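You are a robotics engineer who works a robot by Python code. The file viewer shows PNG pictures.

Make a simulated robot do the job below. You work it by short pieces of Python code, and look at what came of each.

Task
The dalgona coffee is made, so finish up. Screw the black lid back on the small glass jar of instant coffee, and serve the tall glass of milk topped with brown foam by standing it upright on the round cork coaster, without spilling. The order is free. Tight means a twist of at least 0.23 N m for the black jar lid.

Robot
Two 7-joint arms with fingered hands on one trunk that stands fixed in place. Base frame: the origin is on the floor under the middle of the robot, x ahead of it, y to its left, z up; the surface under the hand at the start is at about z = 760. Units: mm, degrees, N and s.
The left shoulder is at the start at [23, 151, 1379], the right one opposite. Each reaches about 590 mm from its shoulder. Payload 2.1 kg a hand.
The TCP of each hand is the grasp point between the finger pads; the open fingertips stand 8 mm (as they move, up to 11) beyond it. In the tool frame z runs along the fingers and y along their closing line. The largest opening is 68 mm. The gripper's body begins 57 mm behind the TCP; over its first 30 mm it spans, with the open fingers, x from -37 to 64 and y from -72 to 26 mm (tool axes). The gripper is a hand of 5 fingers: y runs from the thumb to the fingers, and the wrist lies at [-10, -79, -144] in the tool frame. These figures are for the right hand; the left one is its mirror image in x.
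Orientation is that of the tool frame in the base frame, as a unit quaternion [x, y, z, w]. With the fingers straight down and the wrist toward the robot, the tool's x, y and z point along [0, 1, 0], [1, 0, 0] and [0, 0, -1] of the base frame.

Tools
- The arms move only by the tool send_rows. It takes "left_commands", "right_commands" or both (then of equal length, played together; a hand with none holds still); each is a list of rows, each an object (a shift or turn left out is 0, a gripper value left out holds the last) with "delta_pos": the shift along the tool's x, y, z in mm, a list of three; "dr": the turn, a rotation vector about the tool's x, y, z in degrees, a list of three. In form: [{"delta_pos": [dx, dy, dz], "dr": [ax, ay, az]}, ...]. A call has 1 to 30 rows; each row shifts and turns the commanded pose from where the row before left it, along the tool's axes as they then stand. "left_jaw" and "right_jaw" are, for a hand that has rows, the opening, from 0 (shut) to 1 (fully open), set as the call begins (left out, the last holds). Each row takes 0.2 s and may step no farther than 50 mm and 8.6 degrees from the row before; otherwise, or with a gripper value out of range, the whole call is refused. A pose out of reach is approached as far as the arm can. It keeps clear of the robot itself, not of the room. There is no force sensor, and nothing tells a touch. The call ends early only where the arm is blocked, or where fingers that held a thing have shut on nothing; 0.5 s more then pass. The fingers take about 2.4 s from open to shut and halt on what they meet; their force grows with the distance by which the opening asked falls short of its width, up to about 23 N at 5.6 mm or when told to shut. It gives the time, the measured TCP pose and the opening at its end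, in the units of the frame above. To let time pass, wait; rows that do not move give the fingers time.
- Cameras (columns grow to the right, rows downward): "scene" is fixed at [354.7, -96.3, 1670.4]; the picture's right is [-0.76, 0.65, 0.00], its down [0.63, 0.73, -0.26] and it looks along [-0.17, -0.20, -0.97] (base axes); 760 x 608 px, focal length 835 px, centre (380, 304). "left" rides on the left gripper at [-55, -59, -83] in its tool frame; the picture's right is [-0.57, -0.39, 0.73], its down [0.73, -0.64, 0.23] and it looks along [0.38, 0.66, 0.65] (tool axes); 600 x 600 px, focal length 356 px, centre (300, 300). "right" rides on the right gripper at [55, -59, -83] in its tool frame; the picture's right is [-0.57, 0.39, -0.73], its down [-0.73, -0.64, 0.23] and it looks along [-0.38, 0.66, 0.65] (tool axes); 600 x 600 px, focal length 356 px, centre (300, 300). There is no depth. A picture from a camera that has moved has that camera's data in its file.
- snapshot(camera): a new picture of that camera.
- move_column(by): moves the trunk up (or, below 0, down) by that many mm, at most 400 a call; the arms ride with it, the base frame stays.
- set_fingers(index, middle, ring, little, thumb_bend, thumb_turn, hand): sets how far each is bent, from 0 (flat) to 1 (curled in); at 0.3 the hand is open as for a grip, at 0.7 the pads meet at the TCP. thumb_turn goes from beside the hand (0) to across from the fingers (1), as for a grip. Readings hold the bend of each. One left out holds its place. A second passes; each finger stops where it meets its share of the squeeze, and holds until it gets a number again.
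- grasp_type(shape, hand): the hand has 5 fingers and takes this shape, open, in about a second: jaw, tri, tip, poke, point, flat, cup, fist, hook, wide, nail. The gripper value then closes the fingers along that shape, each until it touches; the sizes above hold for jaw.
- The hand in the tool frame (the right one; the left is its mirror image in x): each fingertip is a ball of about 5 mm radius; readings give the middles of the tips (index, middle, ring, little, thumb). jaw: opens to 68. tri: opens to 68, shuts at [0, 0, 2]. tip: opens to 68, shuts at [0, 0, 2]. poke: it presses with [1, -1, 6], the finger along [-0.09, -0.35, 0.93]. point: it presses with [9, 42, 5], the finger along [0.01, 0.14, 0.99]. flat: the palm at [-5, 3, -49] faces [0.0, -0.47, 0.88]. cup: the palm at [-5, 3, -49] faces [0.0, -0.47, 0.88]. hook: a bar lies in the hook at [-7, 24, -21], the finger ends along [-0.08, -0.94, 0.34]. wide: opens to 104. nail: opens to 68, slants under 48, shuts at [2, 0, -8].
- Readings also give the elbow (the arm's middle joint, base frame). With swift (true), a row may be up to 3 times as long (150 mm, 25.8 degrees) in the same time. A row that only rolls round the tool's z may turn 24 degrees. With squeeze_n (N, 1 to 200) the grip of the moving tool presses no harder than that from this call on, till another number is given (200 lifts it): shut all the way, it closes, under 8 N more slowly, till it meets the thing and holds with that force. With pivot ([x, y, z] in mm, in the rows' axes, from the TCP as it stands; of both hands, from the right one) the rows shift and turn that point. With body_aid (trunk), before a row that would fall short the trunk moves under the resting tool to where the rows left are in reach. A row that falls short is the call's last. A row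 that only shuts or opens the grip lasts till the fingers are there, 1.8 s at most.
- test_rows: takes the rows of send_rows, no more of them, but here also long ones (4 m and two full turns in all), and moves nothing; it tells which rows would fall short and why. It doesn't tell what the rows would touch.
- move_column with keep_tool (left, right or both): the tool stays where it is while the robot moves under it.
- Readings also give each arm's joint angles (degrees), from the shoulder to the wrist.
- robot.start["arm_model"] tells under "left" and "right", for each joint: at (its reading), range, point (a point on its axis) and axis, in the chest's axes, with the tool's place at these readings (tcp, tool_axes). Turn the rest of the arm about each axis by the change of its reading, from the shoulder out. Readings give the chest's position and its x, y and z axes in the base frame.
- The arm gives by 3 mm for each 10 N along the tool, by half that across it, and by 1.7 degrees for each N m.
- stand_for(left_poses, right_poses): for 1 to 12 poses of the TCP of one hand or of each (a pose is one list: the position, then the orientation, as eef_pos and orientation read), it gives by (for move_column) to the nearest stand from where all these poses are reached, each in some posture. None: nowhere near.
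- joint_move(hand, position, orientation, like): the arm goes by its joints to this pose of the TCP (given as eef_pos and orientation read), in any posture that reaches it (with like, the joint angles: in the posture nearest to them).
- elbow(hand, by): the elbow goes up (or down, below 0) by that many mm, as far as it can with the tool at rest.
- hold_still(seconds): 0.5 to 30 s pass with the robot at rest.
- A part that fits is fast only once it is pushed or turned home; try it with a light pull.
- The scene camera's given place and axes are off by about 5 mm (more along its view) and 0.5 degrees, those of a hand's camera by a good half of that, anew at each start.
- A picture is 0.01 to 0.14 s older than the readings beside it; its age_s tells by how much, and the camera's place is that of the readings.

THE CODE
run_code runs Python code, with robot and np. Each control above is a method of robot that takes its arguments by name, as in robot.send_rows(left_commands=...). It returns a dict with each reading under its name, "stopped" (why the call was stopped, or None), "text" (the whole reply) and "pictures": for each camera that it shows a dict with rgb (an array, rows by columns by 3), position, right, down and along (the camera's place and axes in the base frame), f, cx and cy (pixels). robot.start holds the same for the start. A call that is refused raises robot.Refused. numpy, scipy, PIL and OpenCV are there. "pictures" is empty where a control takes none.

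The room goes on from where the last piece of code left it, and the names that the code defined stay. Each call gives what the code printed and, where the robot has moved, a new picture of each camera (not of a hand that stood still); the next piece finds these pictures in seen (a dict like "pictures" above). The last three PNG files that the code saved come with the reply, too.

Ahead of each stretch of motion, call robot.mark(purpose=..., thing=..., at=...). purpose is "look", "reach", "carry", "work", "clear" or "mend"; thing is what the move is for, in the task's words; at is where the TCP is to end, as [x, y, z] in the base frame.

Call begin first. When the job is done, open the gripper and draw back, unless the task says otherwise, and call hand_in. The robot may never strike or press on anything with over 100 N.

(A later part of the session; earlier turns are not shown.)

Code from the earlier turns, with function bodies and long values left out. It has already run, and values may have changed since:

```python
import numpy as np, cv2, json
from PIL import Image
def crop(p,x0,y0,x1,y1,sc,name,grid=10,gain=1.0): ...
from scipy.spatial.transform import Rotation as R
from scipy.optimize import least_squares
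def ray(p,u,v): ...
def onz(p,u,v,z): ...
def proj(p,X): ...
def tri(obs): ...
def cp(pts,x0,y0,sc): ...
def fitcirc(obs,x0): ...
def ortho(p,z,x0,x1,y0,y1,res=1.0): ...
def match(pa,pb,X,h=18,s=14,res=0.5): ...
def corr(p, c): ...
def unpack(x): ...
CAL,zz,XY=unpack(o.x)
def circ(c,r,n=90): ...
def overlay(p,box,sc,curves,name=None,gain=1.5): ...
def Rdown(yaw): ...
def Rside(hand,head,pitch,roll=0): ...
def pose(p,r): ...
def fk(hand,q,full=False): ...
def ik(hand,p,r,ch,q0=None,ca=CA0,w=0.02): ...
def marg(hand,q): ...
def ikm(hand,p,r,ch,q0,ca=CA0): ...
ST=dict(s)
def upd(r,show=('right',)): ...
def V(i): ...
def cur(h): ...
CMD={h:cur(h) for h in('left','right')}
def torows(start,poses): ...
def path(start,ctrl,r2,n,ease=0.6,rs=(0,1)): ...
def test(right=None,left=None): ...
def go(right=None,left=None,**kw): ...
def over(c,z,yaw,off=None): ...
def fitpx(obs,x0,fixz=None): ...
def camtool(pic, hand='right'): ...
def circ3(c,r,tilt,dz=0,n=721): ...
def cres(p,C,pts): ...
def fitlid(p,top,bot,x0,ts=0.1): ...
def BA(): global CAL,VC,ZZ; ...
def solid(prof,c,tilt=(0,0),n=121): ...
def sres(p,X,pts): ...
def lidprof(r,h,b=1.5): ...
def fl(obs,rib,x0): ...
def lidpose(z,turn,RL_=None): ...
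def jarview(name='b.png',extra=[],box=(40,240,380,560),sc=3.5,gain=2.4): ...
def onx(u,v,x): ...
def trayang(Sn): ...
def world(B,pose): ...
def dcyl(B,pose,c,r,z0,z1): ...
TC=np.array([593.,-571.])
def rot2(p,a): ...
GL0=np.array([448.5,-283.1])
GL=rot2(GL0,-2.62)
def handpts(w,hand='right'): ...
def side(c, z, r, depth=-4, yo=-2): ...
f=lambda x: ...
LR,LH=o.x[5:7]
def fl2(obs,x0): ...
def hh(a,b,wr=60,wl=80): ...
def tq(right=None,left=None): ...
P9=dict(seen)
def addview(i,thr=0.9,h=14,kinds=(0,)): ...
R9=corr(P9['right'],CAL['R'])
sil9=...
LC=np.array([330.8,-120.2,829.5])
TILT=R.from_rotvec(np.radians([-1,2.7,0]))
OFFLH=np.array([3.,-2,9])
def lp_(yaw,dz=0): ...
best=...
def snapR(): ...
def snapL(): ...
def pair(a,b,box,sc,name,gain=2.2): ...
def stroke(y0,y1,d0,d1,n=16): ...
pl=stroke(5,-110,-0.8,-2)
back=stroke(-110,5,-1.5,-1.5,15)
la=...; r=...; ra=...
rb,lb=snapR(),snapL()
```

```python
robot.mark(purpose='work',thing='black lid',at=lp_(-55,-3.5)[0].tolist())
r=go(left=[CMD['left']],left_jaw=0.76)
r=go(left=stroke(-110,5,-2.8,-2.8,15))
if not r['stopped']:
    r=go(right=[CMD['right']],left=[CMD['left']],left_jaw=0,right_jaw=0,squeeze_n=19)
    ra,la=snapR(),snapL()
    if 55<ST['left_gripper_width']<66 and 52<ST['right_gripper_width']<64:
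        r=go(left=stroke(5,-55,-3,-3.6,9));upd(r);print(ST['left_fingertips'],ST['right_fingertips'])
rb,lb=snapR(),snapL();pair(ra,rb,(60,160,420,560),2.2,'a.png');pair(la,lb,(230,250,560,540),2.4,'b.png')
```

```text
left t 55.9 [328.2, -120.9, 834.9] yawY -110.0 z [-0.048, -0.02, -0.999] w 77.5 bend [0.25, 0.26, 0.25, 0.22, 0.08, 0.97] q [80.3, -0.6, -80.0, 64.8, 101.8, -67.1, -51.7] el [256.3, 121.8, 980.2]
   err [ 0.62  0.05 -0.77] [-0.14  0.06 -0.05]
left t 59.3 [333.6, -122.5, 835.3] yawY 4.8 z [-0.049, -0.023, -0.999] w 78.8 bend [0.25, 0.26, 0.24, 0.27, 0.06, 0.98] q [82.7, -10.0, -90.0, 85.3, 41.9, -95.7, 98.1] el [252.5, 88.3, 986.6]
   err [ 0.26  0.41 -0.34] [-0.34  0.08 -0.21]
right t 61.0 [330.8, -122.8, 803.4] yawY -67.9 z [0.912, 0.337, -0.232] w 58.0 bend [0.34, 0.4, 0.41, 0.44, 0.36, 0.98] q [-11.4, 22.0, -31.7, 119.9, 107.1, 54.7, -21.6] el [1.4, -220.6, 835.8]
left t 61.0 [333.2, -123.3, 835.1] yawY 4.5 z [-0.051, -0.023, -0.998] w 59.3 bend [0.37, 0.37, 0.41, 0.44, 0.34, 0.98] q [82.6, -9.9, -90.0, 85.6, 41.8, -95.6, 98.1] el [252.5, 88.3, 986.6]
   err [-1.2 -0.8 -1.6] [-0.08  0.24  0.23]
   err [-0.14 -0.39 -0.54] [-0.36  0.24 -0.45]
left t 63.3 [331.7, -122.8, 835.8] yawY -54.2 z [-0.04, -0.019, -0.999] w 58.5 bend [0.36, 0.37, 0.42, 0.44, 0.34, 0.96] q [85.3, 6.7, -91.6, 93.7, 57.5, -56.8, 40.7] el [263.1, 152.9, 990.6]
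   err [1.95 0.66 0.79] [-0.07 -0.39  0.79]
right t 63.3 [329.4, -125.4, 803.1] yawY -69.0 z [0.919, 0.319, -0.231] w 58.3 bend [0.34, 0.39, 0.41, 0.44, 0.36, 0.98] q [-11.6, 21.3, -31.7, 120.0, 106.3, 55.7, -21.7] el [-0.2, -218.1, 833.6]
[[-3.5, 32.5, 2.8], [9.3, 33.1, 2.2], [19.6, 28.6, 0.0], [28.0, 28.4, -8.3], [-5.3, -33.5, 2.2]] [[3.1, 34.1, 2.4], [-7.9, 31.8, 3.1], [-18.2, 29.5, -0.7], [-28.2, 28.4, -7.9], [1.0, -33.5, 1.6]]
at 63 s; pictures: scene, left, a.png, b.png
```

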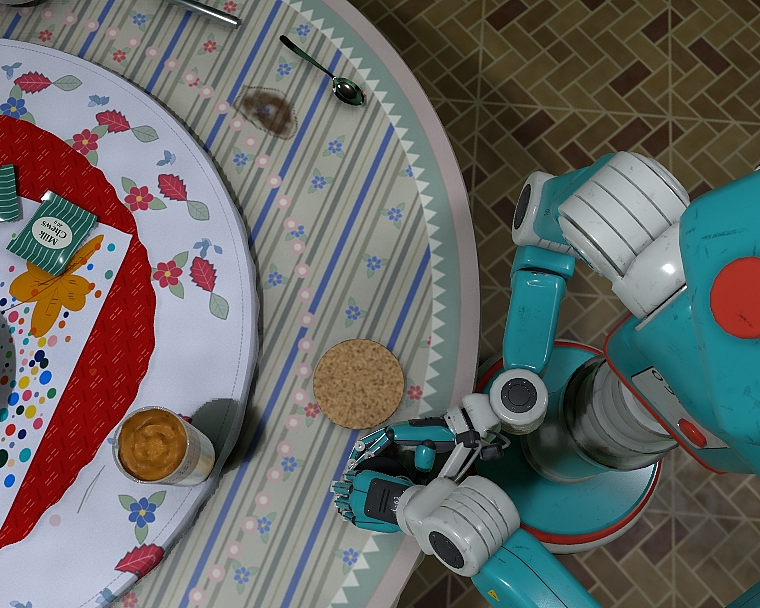

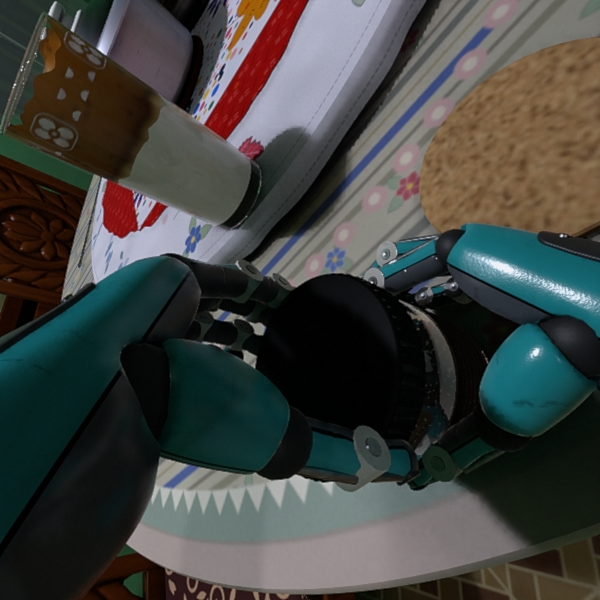

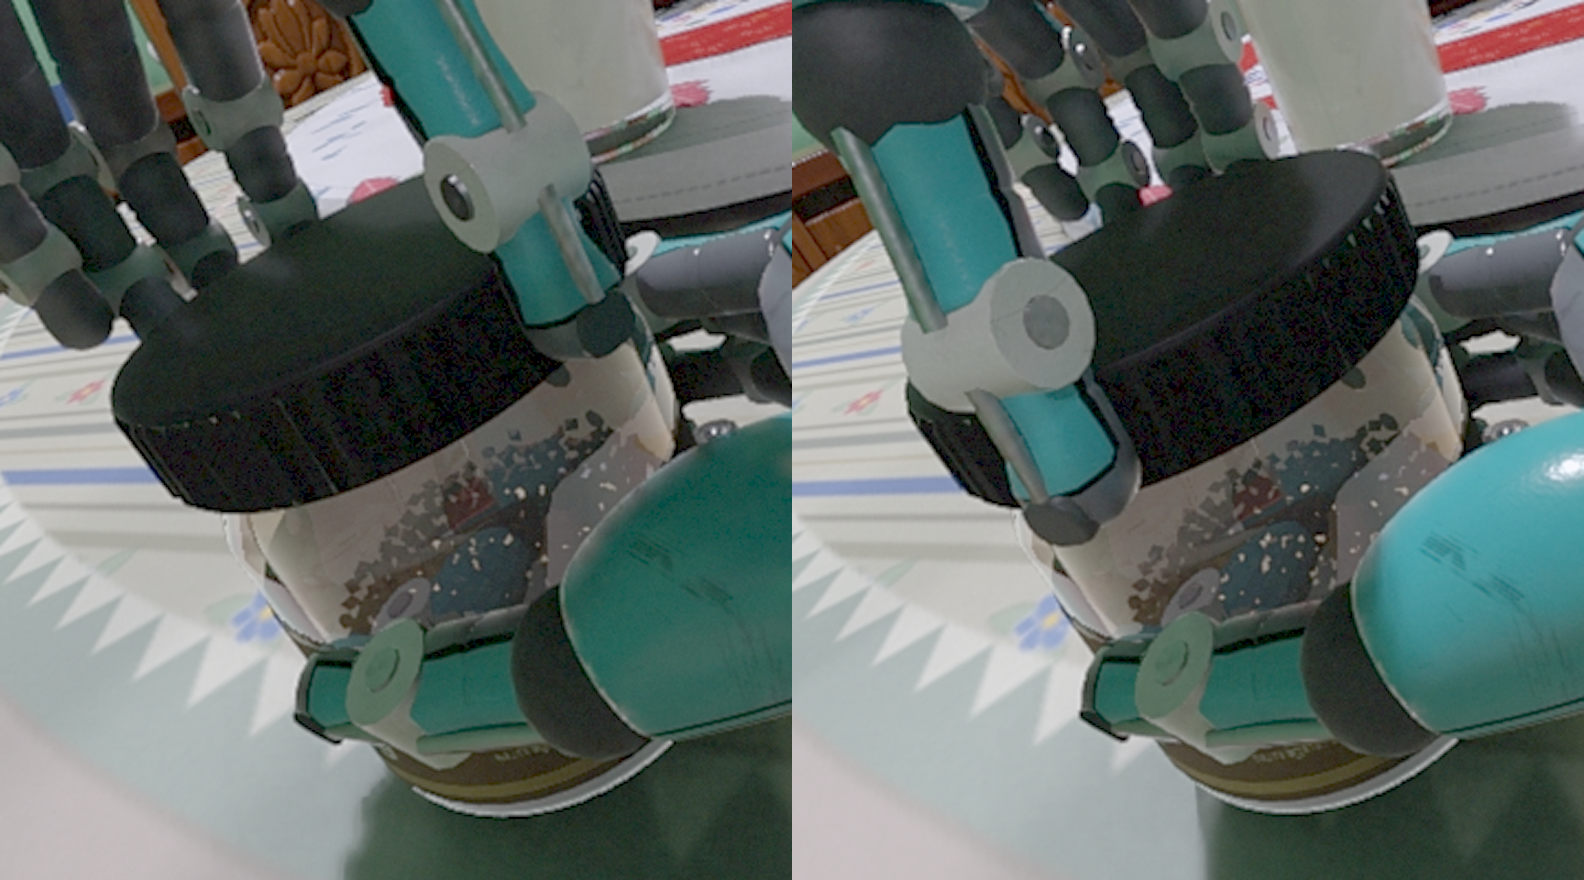

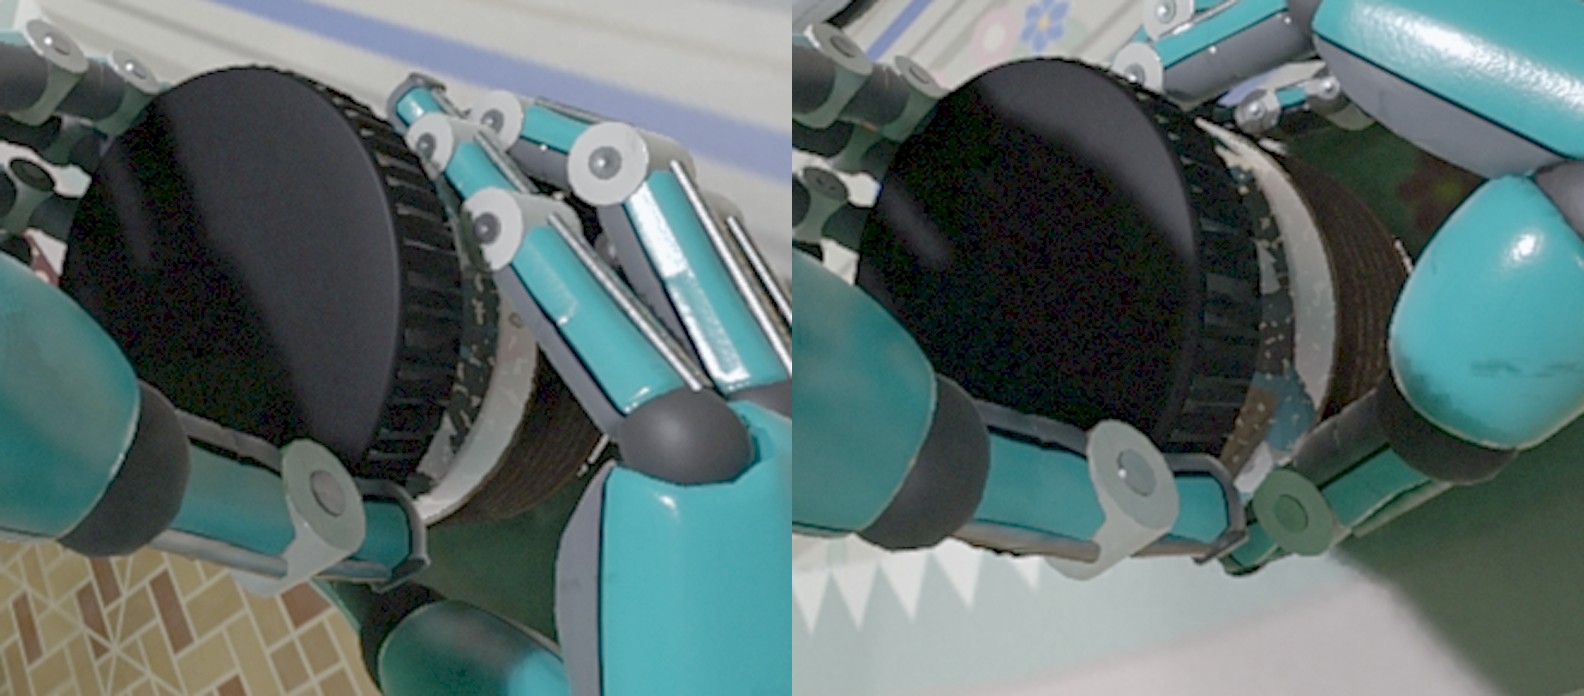

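```python
ra,la=rb,lb
robot.mark(purpose='work',thing='black lid',at=lp_(-63,-3.6)[0].tolist())
r=go(left=[lp_(y,-3.6) for y in(-58,-61,-63)]);upd(r);print(ST['left_fingertips'],ST['right_fingertips'])
rb,lb=snapR(),snapL();pair(ra,rb,(60,160,420,560),2.2,'a.png');pair(la,lb,(340,260,470,500),5,'b.png',gain=2.8);pair(ra,rb,(220,460,390,550),5,'c.png',gain=2.4)
```

```text
left t 64.4 [332.0, -121.7, 834.5] yawY -62.0 z [-0.035, -0.023, -0.999] w 60.1 bend [0.35, 0.36, 0.41, 0.44, 0.34, 1.0] q [85.3, 7.7, -91.3, 92.2, 63.6, -52.8, 28.8] el [261.1, 155.2, 991.2]
   err [ 2.71  1.55 -0.53] [-0.29 -0.65  1.03]
right t 64.4 [328.9, -124.4, 804.2] yawY -69.2 z [0.92, 0.318, -0.231] w 57.9 bend [0.35, 0.4, 0.42, 0.44, 0.35, 0.98] q [-11.7, 21.3, -31.7, 120.1, 106.4, 55.7, -21.7] el [-0.2, -218.1, 833.6]
[[-5.4, 34.6, 3.1], [7.8, 33.8, 3.0], [19.1, 29.4, 0.1], [28.0, 28.4, -8.3], [0.7, -34.2, 2.1]] [[2.6, 33.0, 4.1], [-8.5, 31.0, 1.8], [-19.6, 27.5, 0.1], [-28.2, 28.4, -7.9], [1.6, -31.1, 3.0]]
at 64 s; pictures: scene, left, a.png, b.png, c.png
```

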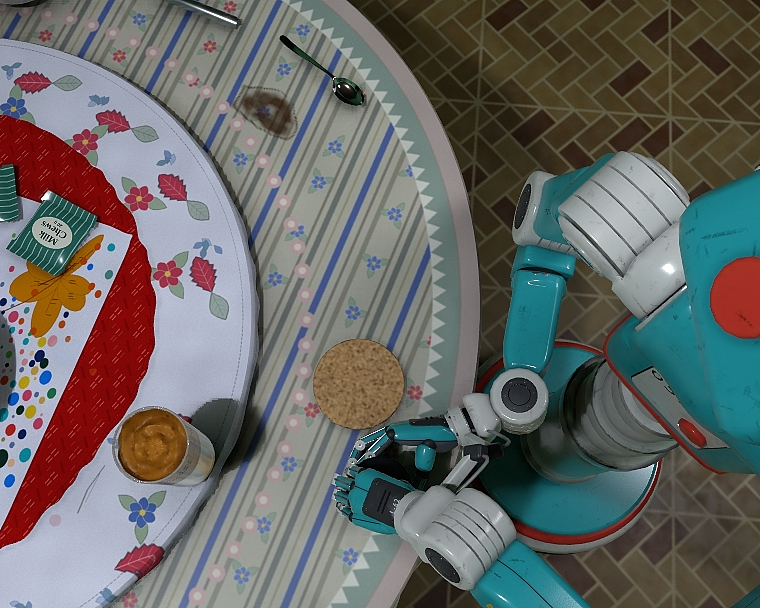

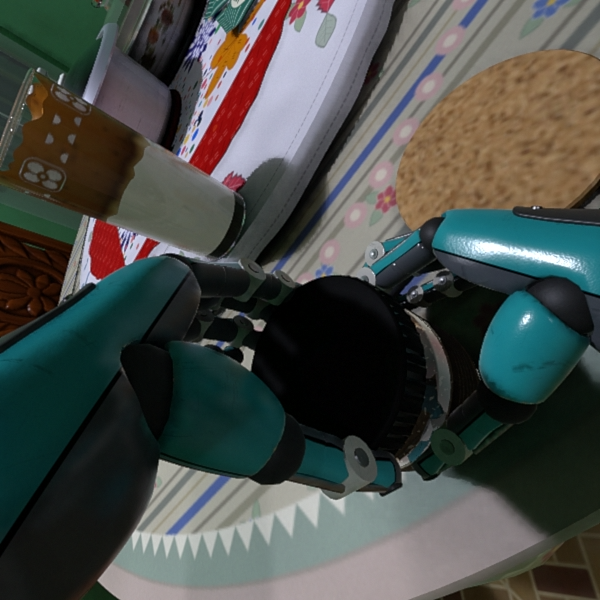

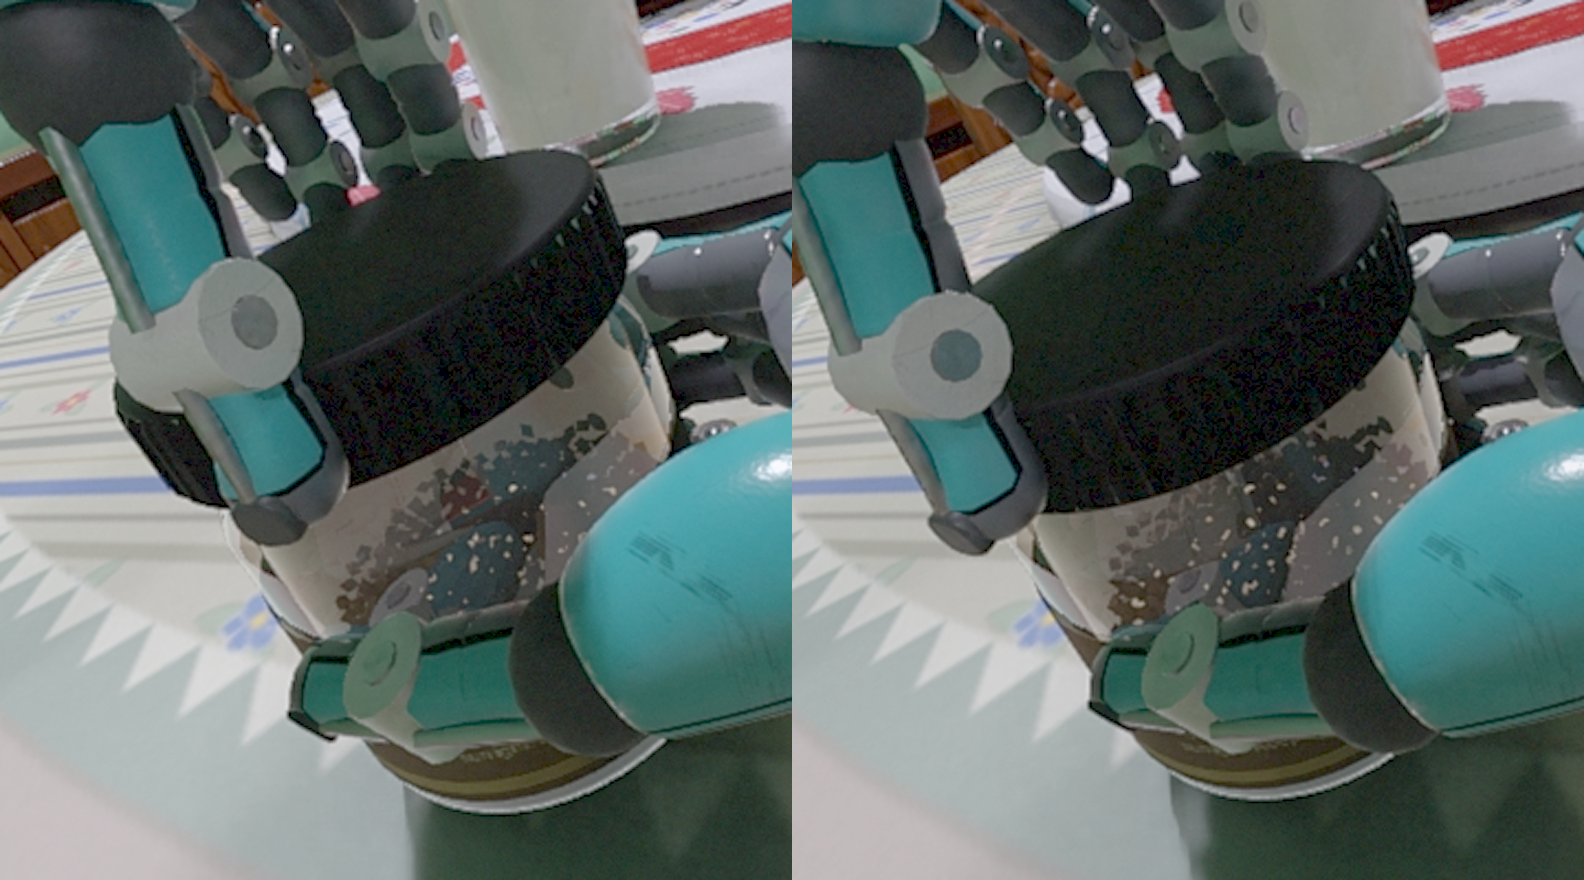

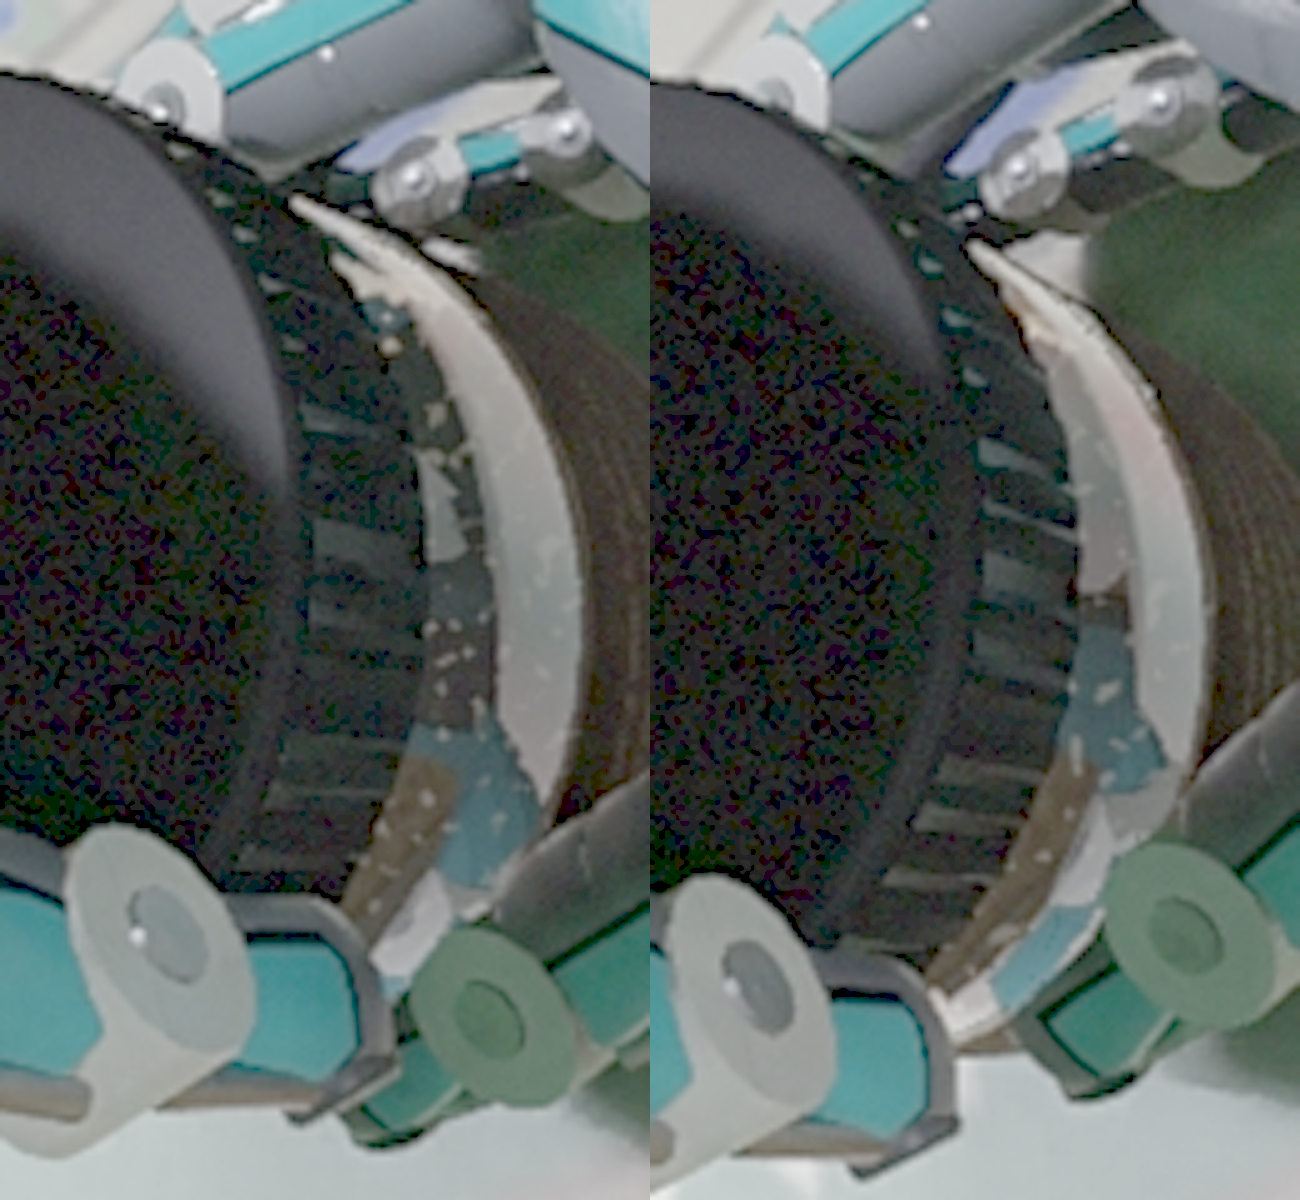

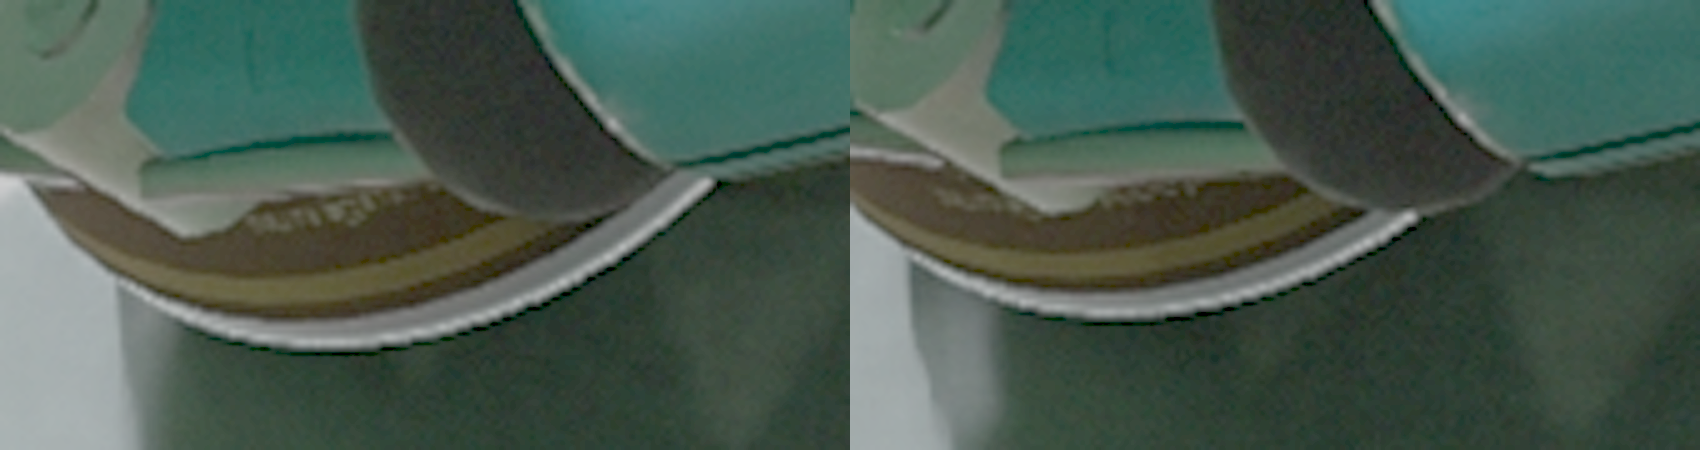

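```python
R10=corr(rb,CAL['R']);L10=corr(lb,CAL['L'])
def rp(pts): return cp([(a-792,b) for a,b in pts],60,160,2.2)
sil10=rp([(1000,272),(1070,228),(1330,163),(1375,180),(1398,222),(1413,280),(1390,345),(1300,425),(1190,485),(1070,513)])
base10=rp([(1150,762),(1200,790),(1270,801),(1340,788),(1385,763)])
base9=cp([(480,982),(550,1025),(630,1036),(730,1017),(810,977),(870,922)],80,190,3)
def fitjar(p,sil,base,x0,hb=None):
    f=lambda x: np.r_[sres(p,solid(lidprof(LR,LH),x[:3],x[3:5]),sil),cres(p,circ3(x[:3],30.3,x[3:5],-(x[5] if hb is None else hb)),base)]
    o=least_squares(f,np.r_[x0,0.1,0.1,57]);return o.x,round(np.std(o.fun),2)
def intool(x,pic,hh_=25):
    p,r=camtool(pic);T=R.from_rotvec(np.radians([x[3],x[4],0]));c=r.inv().apply(x[:3]-p);a=r.inv().apply(T.apply([0,0,1]))
    return c,a,c-a*c[0]/a[0]
x9,e=fitjar(R9,sil9,base9,[331,-120,830]);print(x9,e,intool(x9,P9['right']))
x10,e=fitjar(R10,sil10,base10,[331,-120,826]);print(x10,e,intool(x10,rb))
def jcurves(x): return [circ3(x[:3],32,x[3:5],0,150),circ3(x[:3],30.5,x[3:5],LH,150),circ3(x[:3],30.3,x[3:5],-x[5],150)]
overlay(R10,(80,190,400,550),3,jcurves(x10),'a.png',gain=2.3);overlay(L10,(230,240,520,520),3.5,jcurves(x10),'b.png',gain=2.3);
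```

```text
[ 331.08 -120.18  829.99   -0.72    2.6    56.99] 0.61 (array([26.55,  1.03, -4.18]), array([ 0.97,  0.13, -0.18]), array([ 0.  , -2.59,  0.68]))
[ 332.5  -119.65  827.81    1.35   -1.63   52.55] 0.71 (array([23.66,  1.62, -0.93]), array([ 0.95,  0.14, -0.26]), array([ 0.  , -1.83,  5.6 ]))
at 64 s; pictures: a.png, b.png
```

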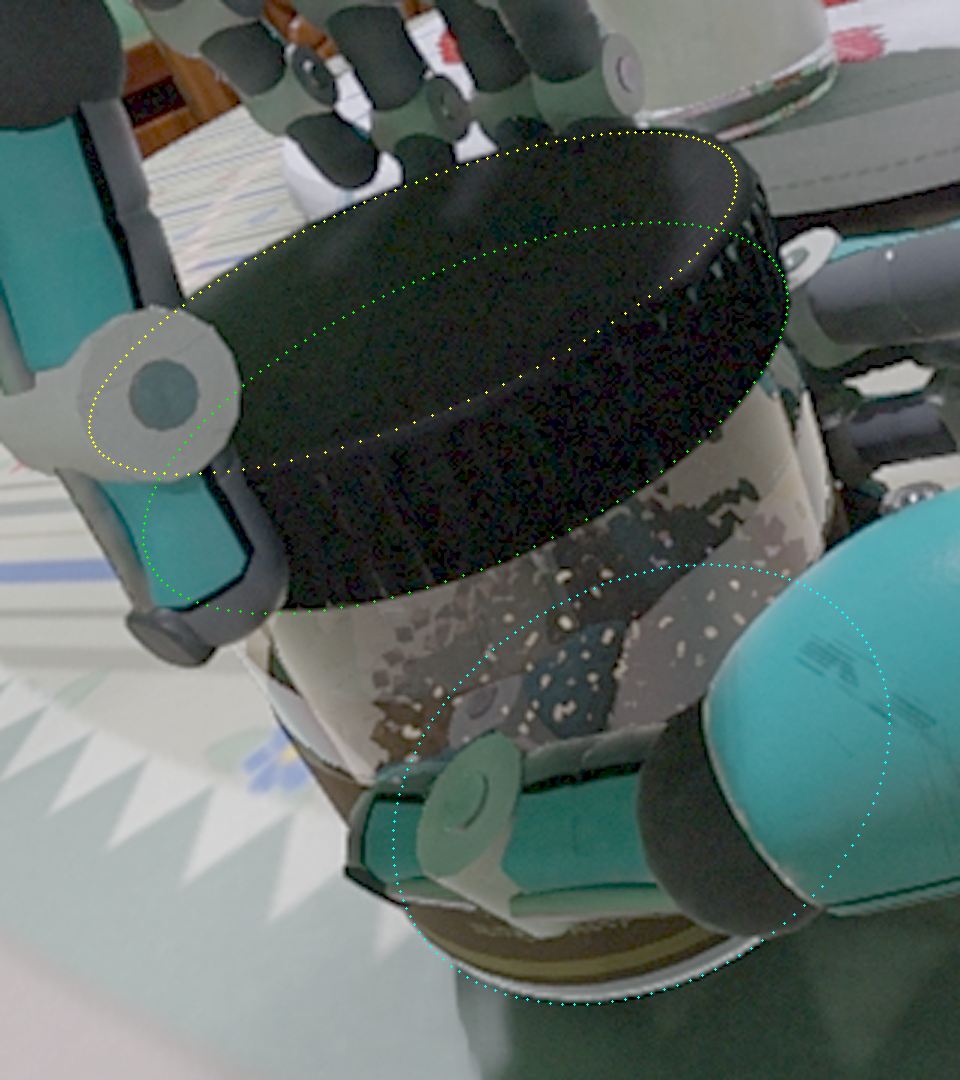

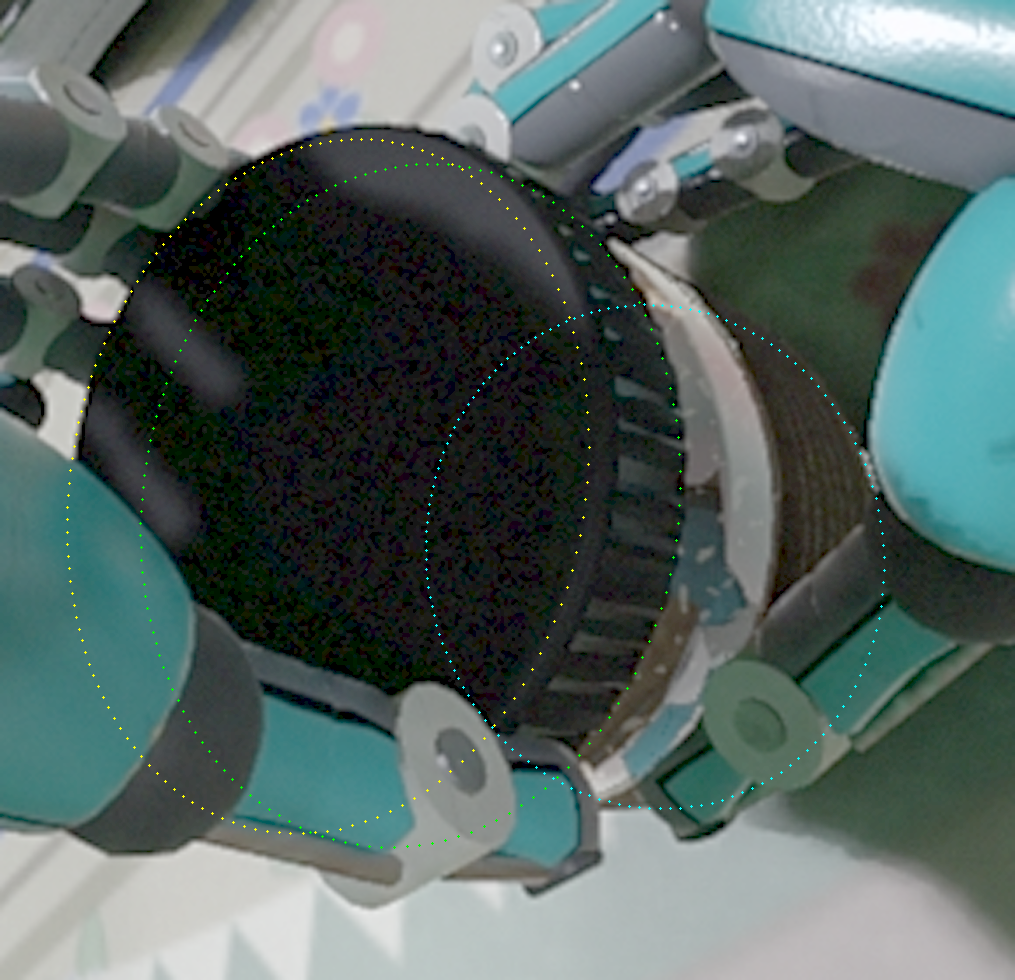

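```python
l0=CMD['left'][0];lend=np.array([300,40,885.])
pl=path(CMD['left'],[l0+[1,0,45],l0+[0,40,55],lend],Rdown(-60),11,ease=0.8)
print([round(dcyl(handpts(80,'left'),q,[332,-120],32,775,840)) for q in pl],min(hh(cur('right'),q)[0] for q in pl));t=tq(left=pl);print(t)
robot.mark(purpose='clear',thing='black lid',at=lend.tolist())
r=go(left=[CMD['left']],left_jaw=0.8);upd(r)
if t==['every row is in reach']:
    r=go(left=pl);upd(r);print(ST['right_fingertips'])
rb=snapR();R11=corr(rb,CAL['R']);S11=corr(robot.snapshot(camera='scene')['pictures']['scene'],CAL['S']+VC[0])
overlay(R11,(80,190,400,550),3,jcurves(x10),'a.png',gain=2.3);overlay(S11,(320,410,450,530),7,jcurves(x10),'b.png',gain=2);
```

```text
[6, 11, 16, 23, 31, 36, 40, 47, 63, 82, 93] 19.3
['every row is in reach']
left t 67.5 [329.5, -122.3, 834.2] yawY -63.2 z [-0.043, -0.018, -0.999] w 78.5 bend [0.22, 0.24, 0.22, 0.16, 0.0, 1.0] q [85.3, 7.5, -91.3, 92.0, 64.7, -52.8, 27.5] el [261.7, 155.7, 990.1]
   err [ 0.21  0.95 -0.83] [-0.07 -0.24 -0.15]
right t 67.5 [331.1, -123.2, 802.7] yawY -67.9 z [0.912, 0.338, -0.231] w 57.6 bend [0.36, 0.4, 0.42, 0.44, 0.36, 0.98] q [-11.5, 22.1, -31.7, 120.1, 107.1, 54.8, -21.7] el [2.2, -219.6, 832.4]
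left t 70.7 [297.7, 41.4, 885.3] yawY -60.2 z [0.001, -0.002, -1.0] w 78.6 bend [0.22, 0.24, 0.22, 0.16, 0.0, 1.0] q [91.4, 52.3, -85.8, 131.3, 73.9, -57.2, 22.4] el [200.6, 308.9, 1022.8]
   err [-2.3  1.4  0.3] [-0.11 -0.03 -0.2 ]
right t 70.7 [329.2, -121.6, 803.7] yawY -67.9 z [0.912, 0.338, -0.231] w 57.2 bend [0.36, 0.4, 0.42, 0.44, 0.36, 0.99] q [-11.4, 22.1, -31.6, 120.3, 107.3, 54.8, -22.0] el [2.2, -219.6, 832.4]
[[3.4, 31.4, 3.7], [-7.2, 30.1, 3.1], [-18.0, 28.1, 1.1], [-28.2, 28.4, -7.9], [-0.1, -31.8, 2.1]]
at 71 s; pictures: scene, left, a.png, b.png
```

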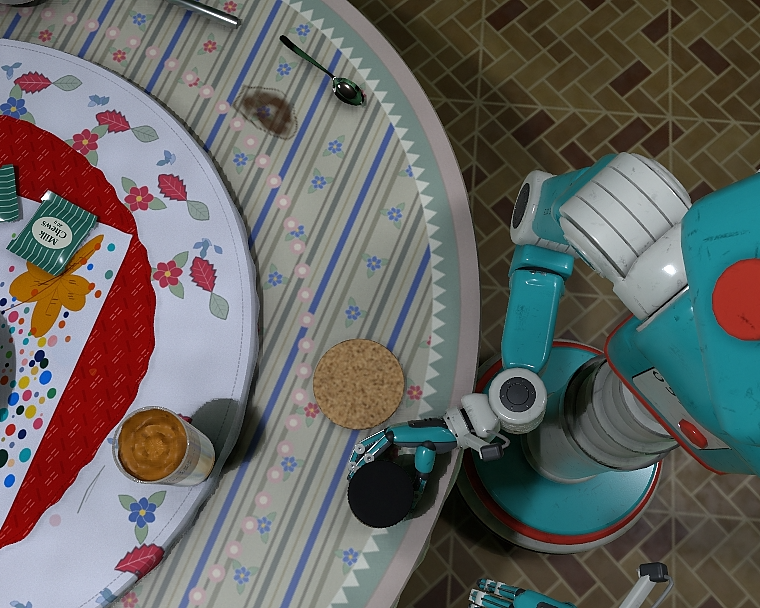

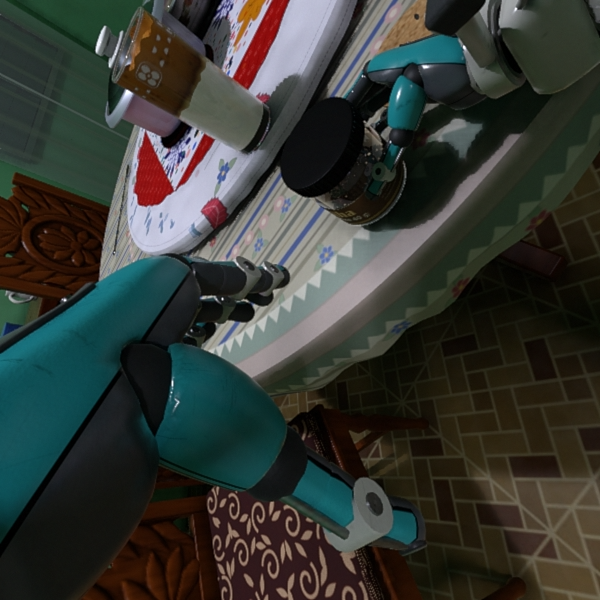

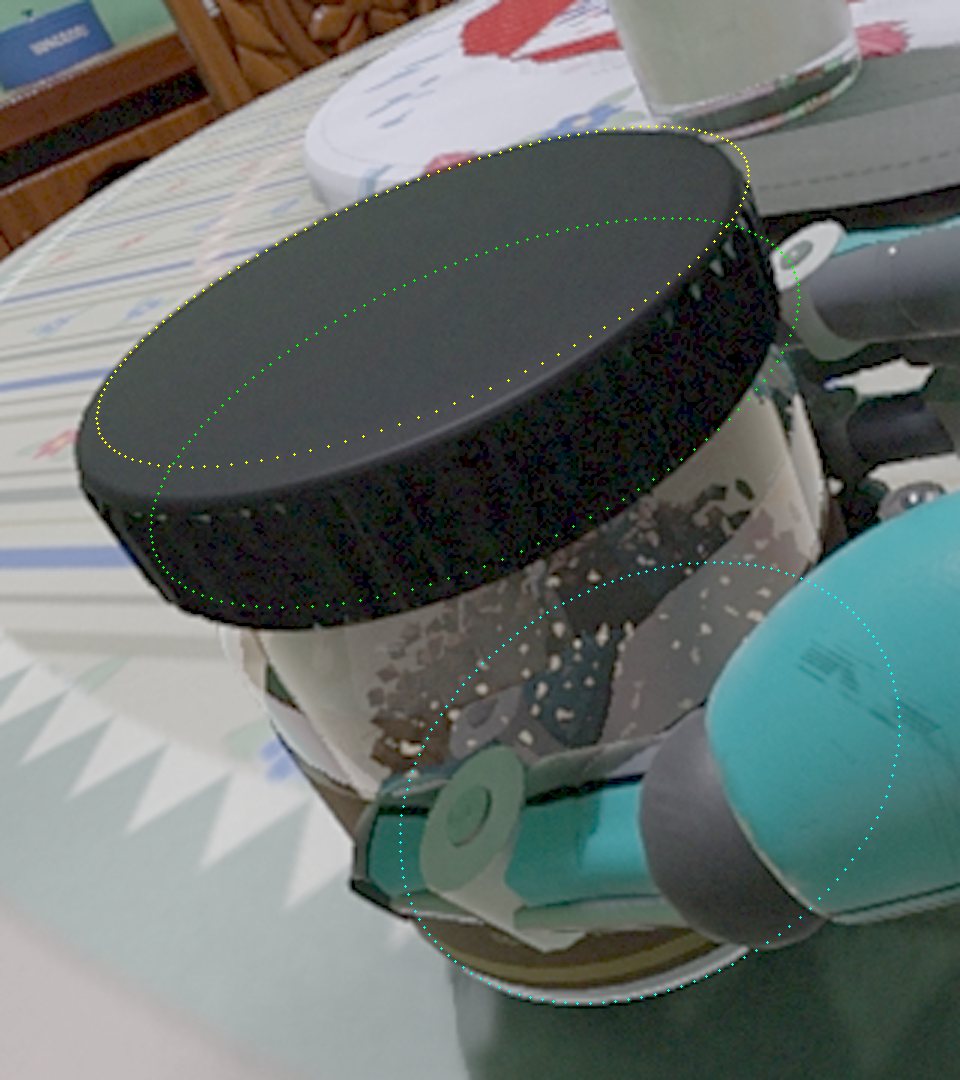

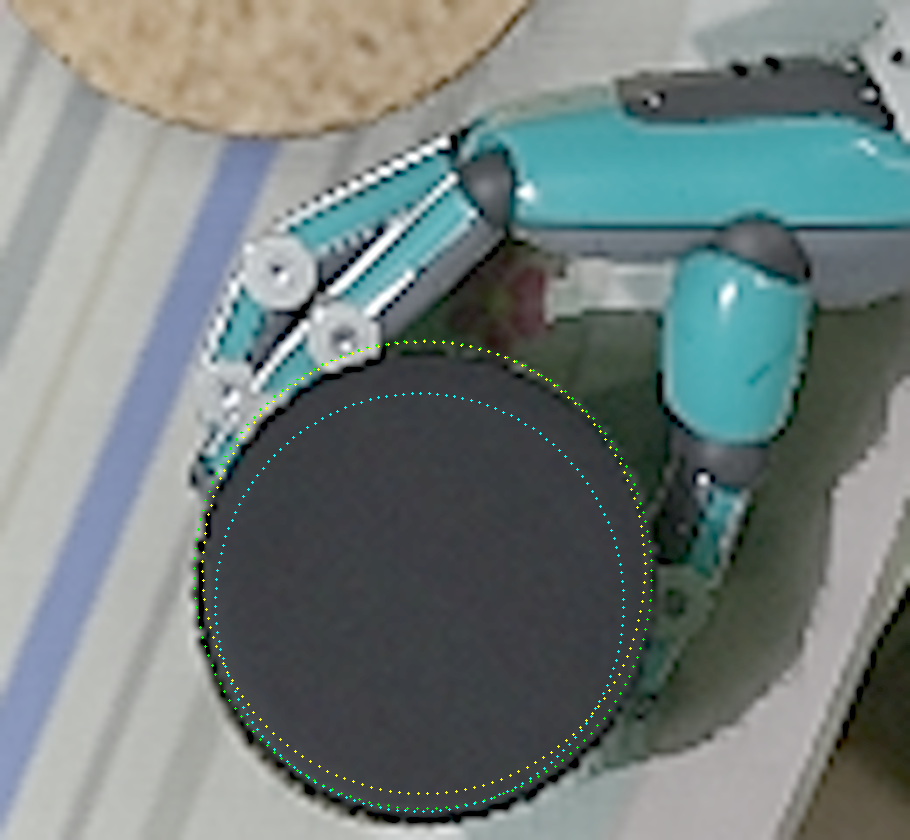

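```python
sil11=cp([(75,450),(110,365),(230,268),(400,186),(600,131),(700,140),(745,190),(770,260),(778,330),(720,425),(600,520),(450,598),(290,630),(190,612),(120,540)],80,190,3)
base11=cp([(445,960),(510,993),(580,1003),(660,990),(730,962)],80,190,3)
x11,e=fitjar(R11,sil11,base11,[331,-120,826]);print(x11,e,intool(x11,rb))
c_,a_,_=intool(x11,rb);JB=c_-a_*(x11[5]+2.5);print('jar bottom in tool',JB)
def level(r,a):
    v=r.apply(a);ax=np.cross(v,[0,0,1]);return R.from_rotvec(ax/np.linalg.norm(ax)*np.arccos(v[2]))*r
CMD['right']=(np.array([330.6,-122.6,803.4]),CMD['right'][1])
p0,r0=CMD['right'];RP=level(R.from_euler('z',-3,degrees=True)*r0,a_)
JAR=np.array([359.,-367]);pP=np.array([*JAR,788])-RP.apply(JB);print(pP)
pr=path(CMD['right'],[p0+[-10,-50,25],pP+[-40,90,30],pP+[0,0,35],pP+[0,0,4]],RP,18,ease=0.8)
print([(round(np.hypot(*((a[0]+a[1].apply(JB))[:2]-TC))),round((a[0]+a[1].apply(JB))[2]),round(np.hypot(*((a[0]+a[1].apply(JB))[:2]-GL))-65)) for a in pr],dcyl(handpts(60),(pP,RP),TC,356,700,788))
t=tq(pr);print(t)
if t==['every row is in reach']:
    robot.mark(purpose='carry',thing='small glass jar of instant coffee',at=pP.tolist())
    r=go(pr);print(ST['right_fingertips'])
    rc=snapR();pair(rb,rc,(60,160,420,580),2.2,'a.png')
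```

```text
[ 333.99 -118.25  827.24    0.09   -3.04   53.95] 0.65 (array([23.71,  1.14, -0.19]), array([ 0.95,  0.11, -0.28]), array([ 0.  , -1.63,  6.71]))
jar bottom in tool [-30.16  -5.15  15.49]
[ 353.38 -370.45  821.65]
[(516, 772, 133), (511, 775, 129), (503, 779, 122), (491, 784, 113), (477, 790, 102), (460, 795, 90), (440, 801, 79), (419, 805, 69), (398, 809, 62), (377, 811, 59), (358, 812, 59), (342, 811, 62), (329, 809, 65), (320, 806, 68), (315, 802, 70), (312, 798, 71), (311, 794, 72), (310, 792, 72)] 7.1203076883466565
['every row is in reach']
right t 74.6 [355.0, -370.7, 827.3] yawY -70.3 z [0.915, 0.294, -0.278] w 57.3 bend [0.37, 0.4, 0.42, 0.44, 0.36, 0.99] q [-25.6, 54.2, 11.6, 102.5, 129.2, 23.6, 4.4] el [1.4, -331.7, 918.2]
   err [ 1.62 -0.25  1.65] [-0.24 -0.04  0.53]
[[3.6, 32.0, 4.3], [-8.2, 30.1, 2.3], [-18.0, 28.1, 1.1], [-28.2, 28.4, -7.9], [-0.1, -31.8, 2.1]]
at 75 s; pictures: scene, right, a.png
```

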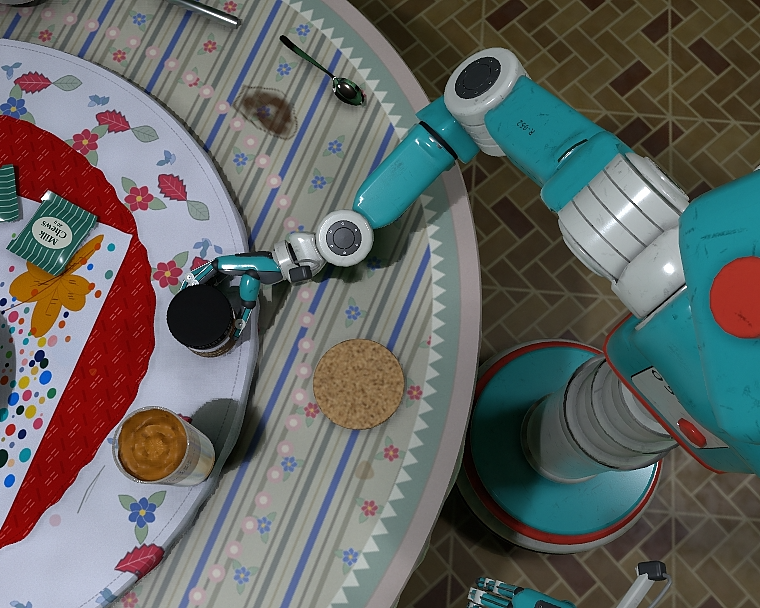

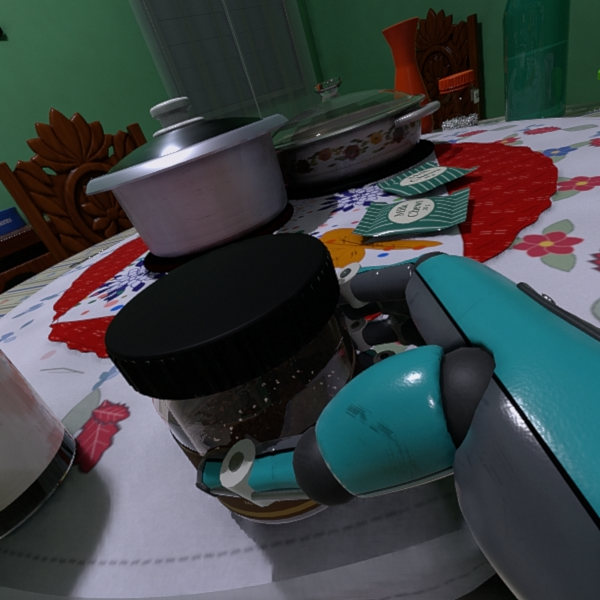

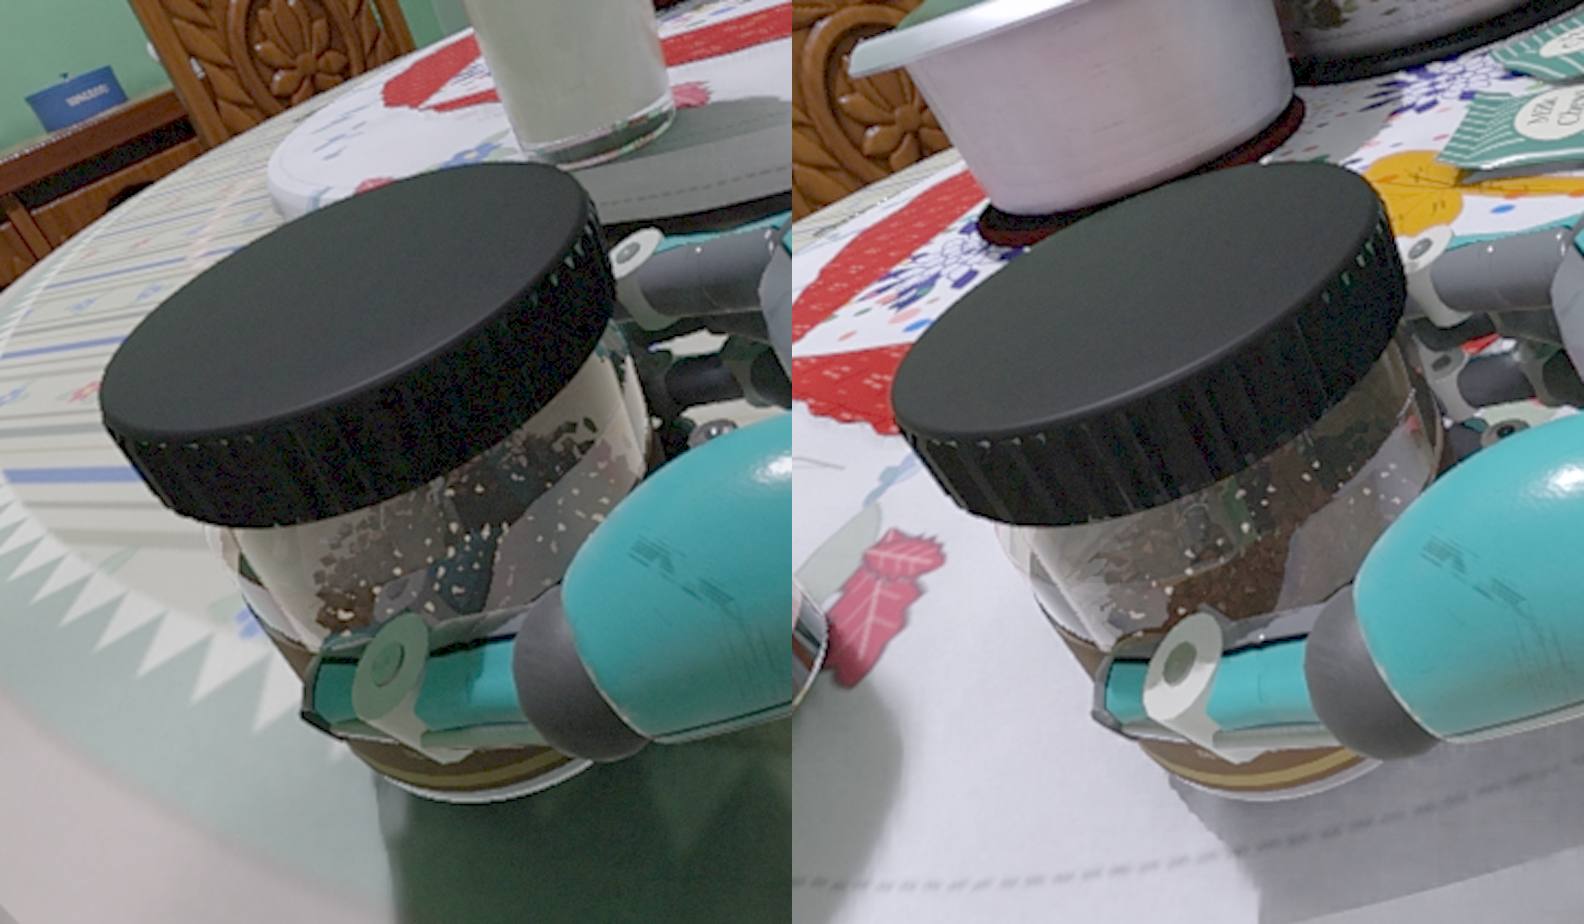

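```python
robot.mark(purpose='carry',thing='small glass jar of instant coffee',at=pP.tolist())
CMD['right']=(CMD['right'][0]+[1,0,1.2],CMD['right'][1])
pD=CMD['right'][0].copy();pD[2]=pP[2]-0.7
r=go(path(CMD['right'],[pD],RP,3))
robot.mark(purpose='clear',thing='small glass jar of instant coffee',at=pD.tolist())
r=go([CMD['right']],right_jaw=0.87)
S12=corr(robot.snapshot(camera='scene')['pictures']['scene'],CAL['S']+VC[0]);Sc=V(0);ta=trayang(S12);print(ta)
GL=rot2(GL0,ta[0][2]);print(GL)
def gcurves(c,z=788): return [circ([*c,z],29.3,150),circ([*c,z+141.6],33.75,150),circ([*c,z+90],32.2,150)]
overlay(S12,(95,385,235,505),7,gcurves(GL),'a.png',gain=1.5)
RG=Rside('right',12,12,-8);g=side(GL,877,RG,depth=-2,yo=-2)
fw=np.array([np.cos(np.radians(12)),np.sin(np.radians(12)),0]);pre=g[0]-28*fw
p0=CMD['right'][0]
pr=path(CMD['right'],[p0+[-35,-12,35],p0+[-30,30,85],pre-55*fw+[0,0,8],pre],RG,15,ease=0.7)
B=handpts(90)
for q in pr+[g]: print(q[0],'jar %.1f glass %.1f'%(dcyl(B,q,JAR+[1,0],32,788,857),dcyl(B,q,GL,32.5,788,930)))
print(tq(pr+[g]))
```

```text
right t 75.5 [354.1, -371.5, 821.3] yawY -70.4 z [0.915, 0.292, -0.278] w 57.3 bend [0.36, 0.4, 0.42, 0.44, 0.36, 0.99] q [-24.4, 52.5, 11.3, 101.1, 126.9, 22.2, 5.3] el [-1.0, -328.6, 913.2]
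   err [-0.28 -1.05  0.35] [-0.17 -0.03  0.44]
right t 77.0 [355.5, -372.5, 820.0] yawY -70.2 z [0.914, 0.295, -0.278] w 90.9 bend [0.2, 0.21, 0.19, 0.12, 0.0, 1.0] q [-24.1, 52.3, 11.1, 100.8, 126.6, 22.0, 5.3] el [-0.2, -327.1, 913.5]
   err [ 1.12 -2.05 -0.95] [-0.15 -0.02  0.6 ]
(array([ 591.99, -571.2 ,   -2.81]), 11, np.float64(0.2788571375068747))
[ 462.77 -276.37]
[ 350.53 -371.57  825.07] jar 9.0 glass 104.5
[ 345.35 -372.31  831.67] jar 13.7 glass 109.4
[ 340.13 -371.58  840.38] jar 14.8 glass 113.8
[ 336.22 -368.53  850.46] jar 13.9 glass 116.2
[ 334.82 -362.73  860.89] jar 12.3 glass 115.6
[ 336.82 -354.27  870.48] jar 8.5 glass 111.3
[ 342.65 -343.73  878.18] jar 6.4 glass 103.3
[ 352.19 -332.01  883.31] jar 3.9 glass 92.2
[ 364.78 -320.19  885.71] jar 6.3 glass 79.0
[ 379.36 -309.28  885.75] jar 6.0 glass 65.1
[ 394.59 -300.08  884.17] jar 4.2 glass 51.7
[ 409.12 -293.02  881.89] jar 2.0 glass 40.0
[ 421.74 -288.15  879.66] jar 6.9 glass 30.6
[ 431.52 -285.2   877.98] jar 14.9 glass 23.9
[ 437.77 -283.71  877.  ] jar 18.3 glass 20.0
[ 465.15 -277.89  877.  ] jar 36.4 glass -1.6
['every row is in reach']
at 77 s; pictures: scene, right, a.png
```

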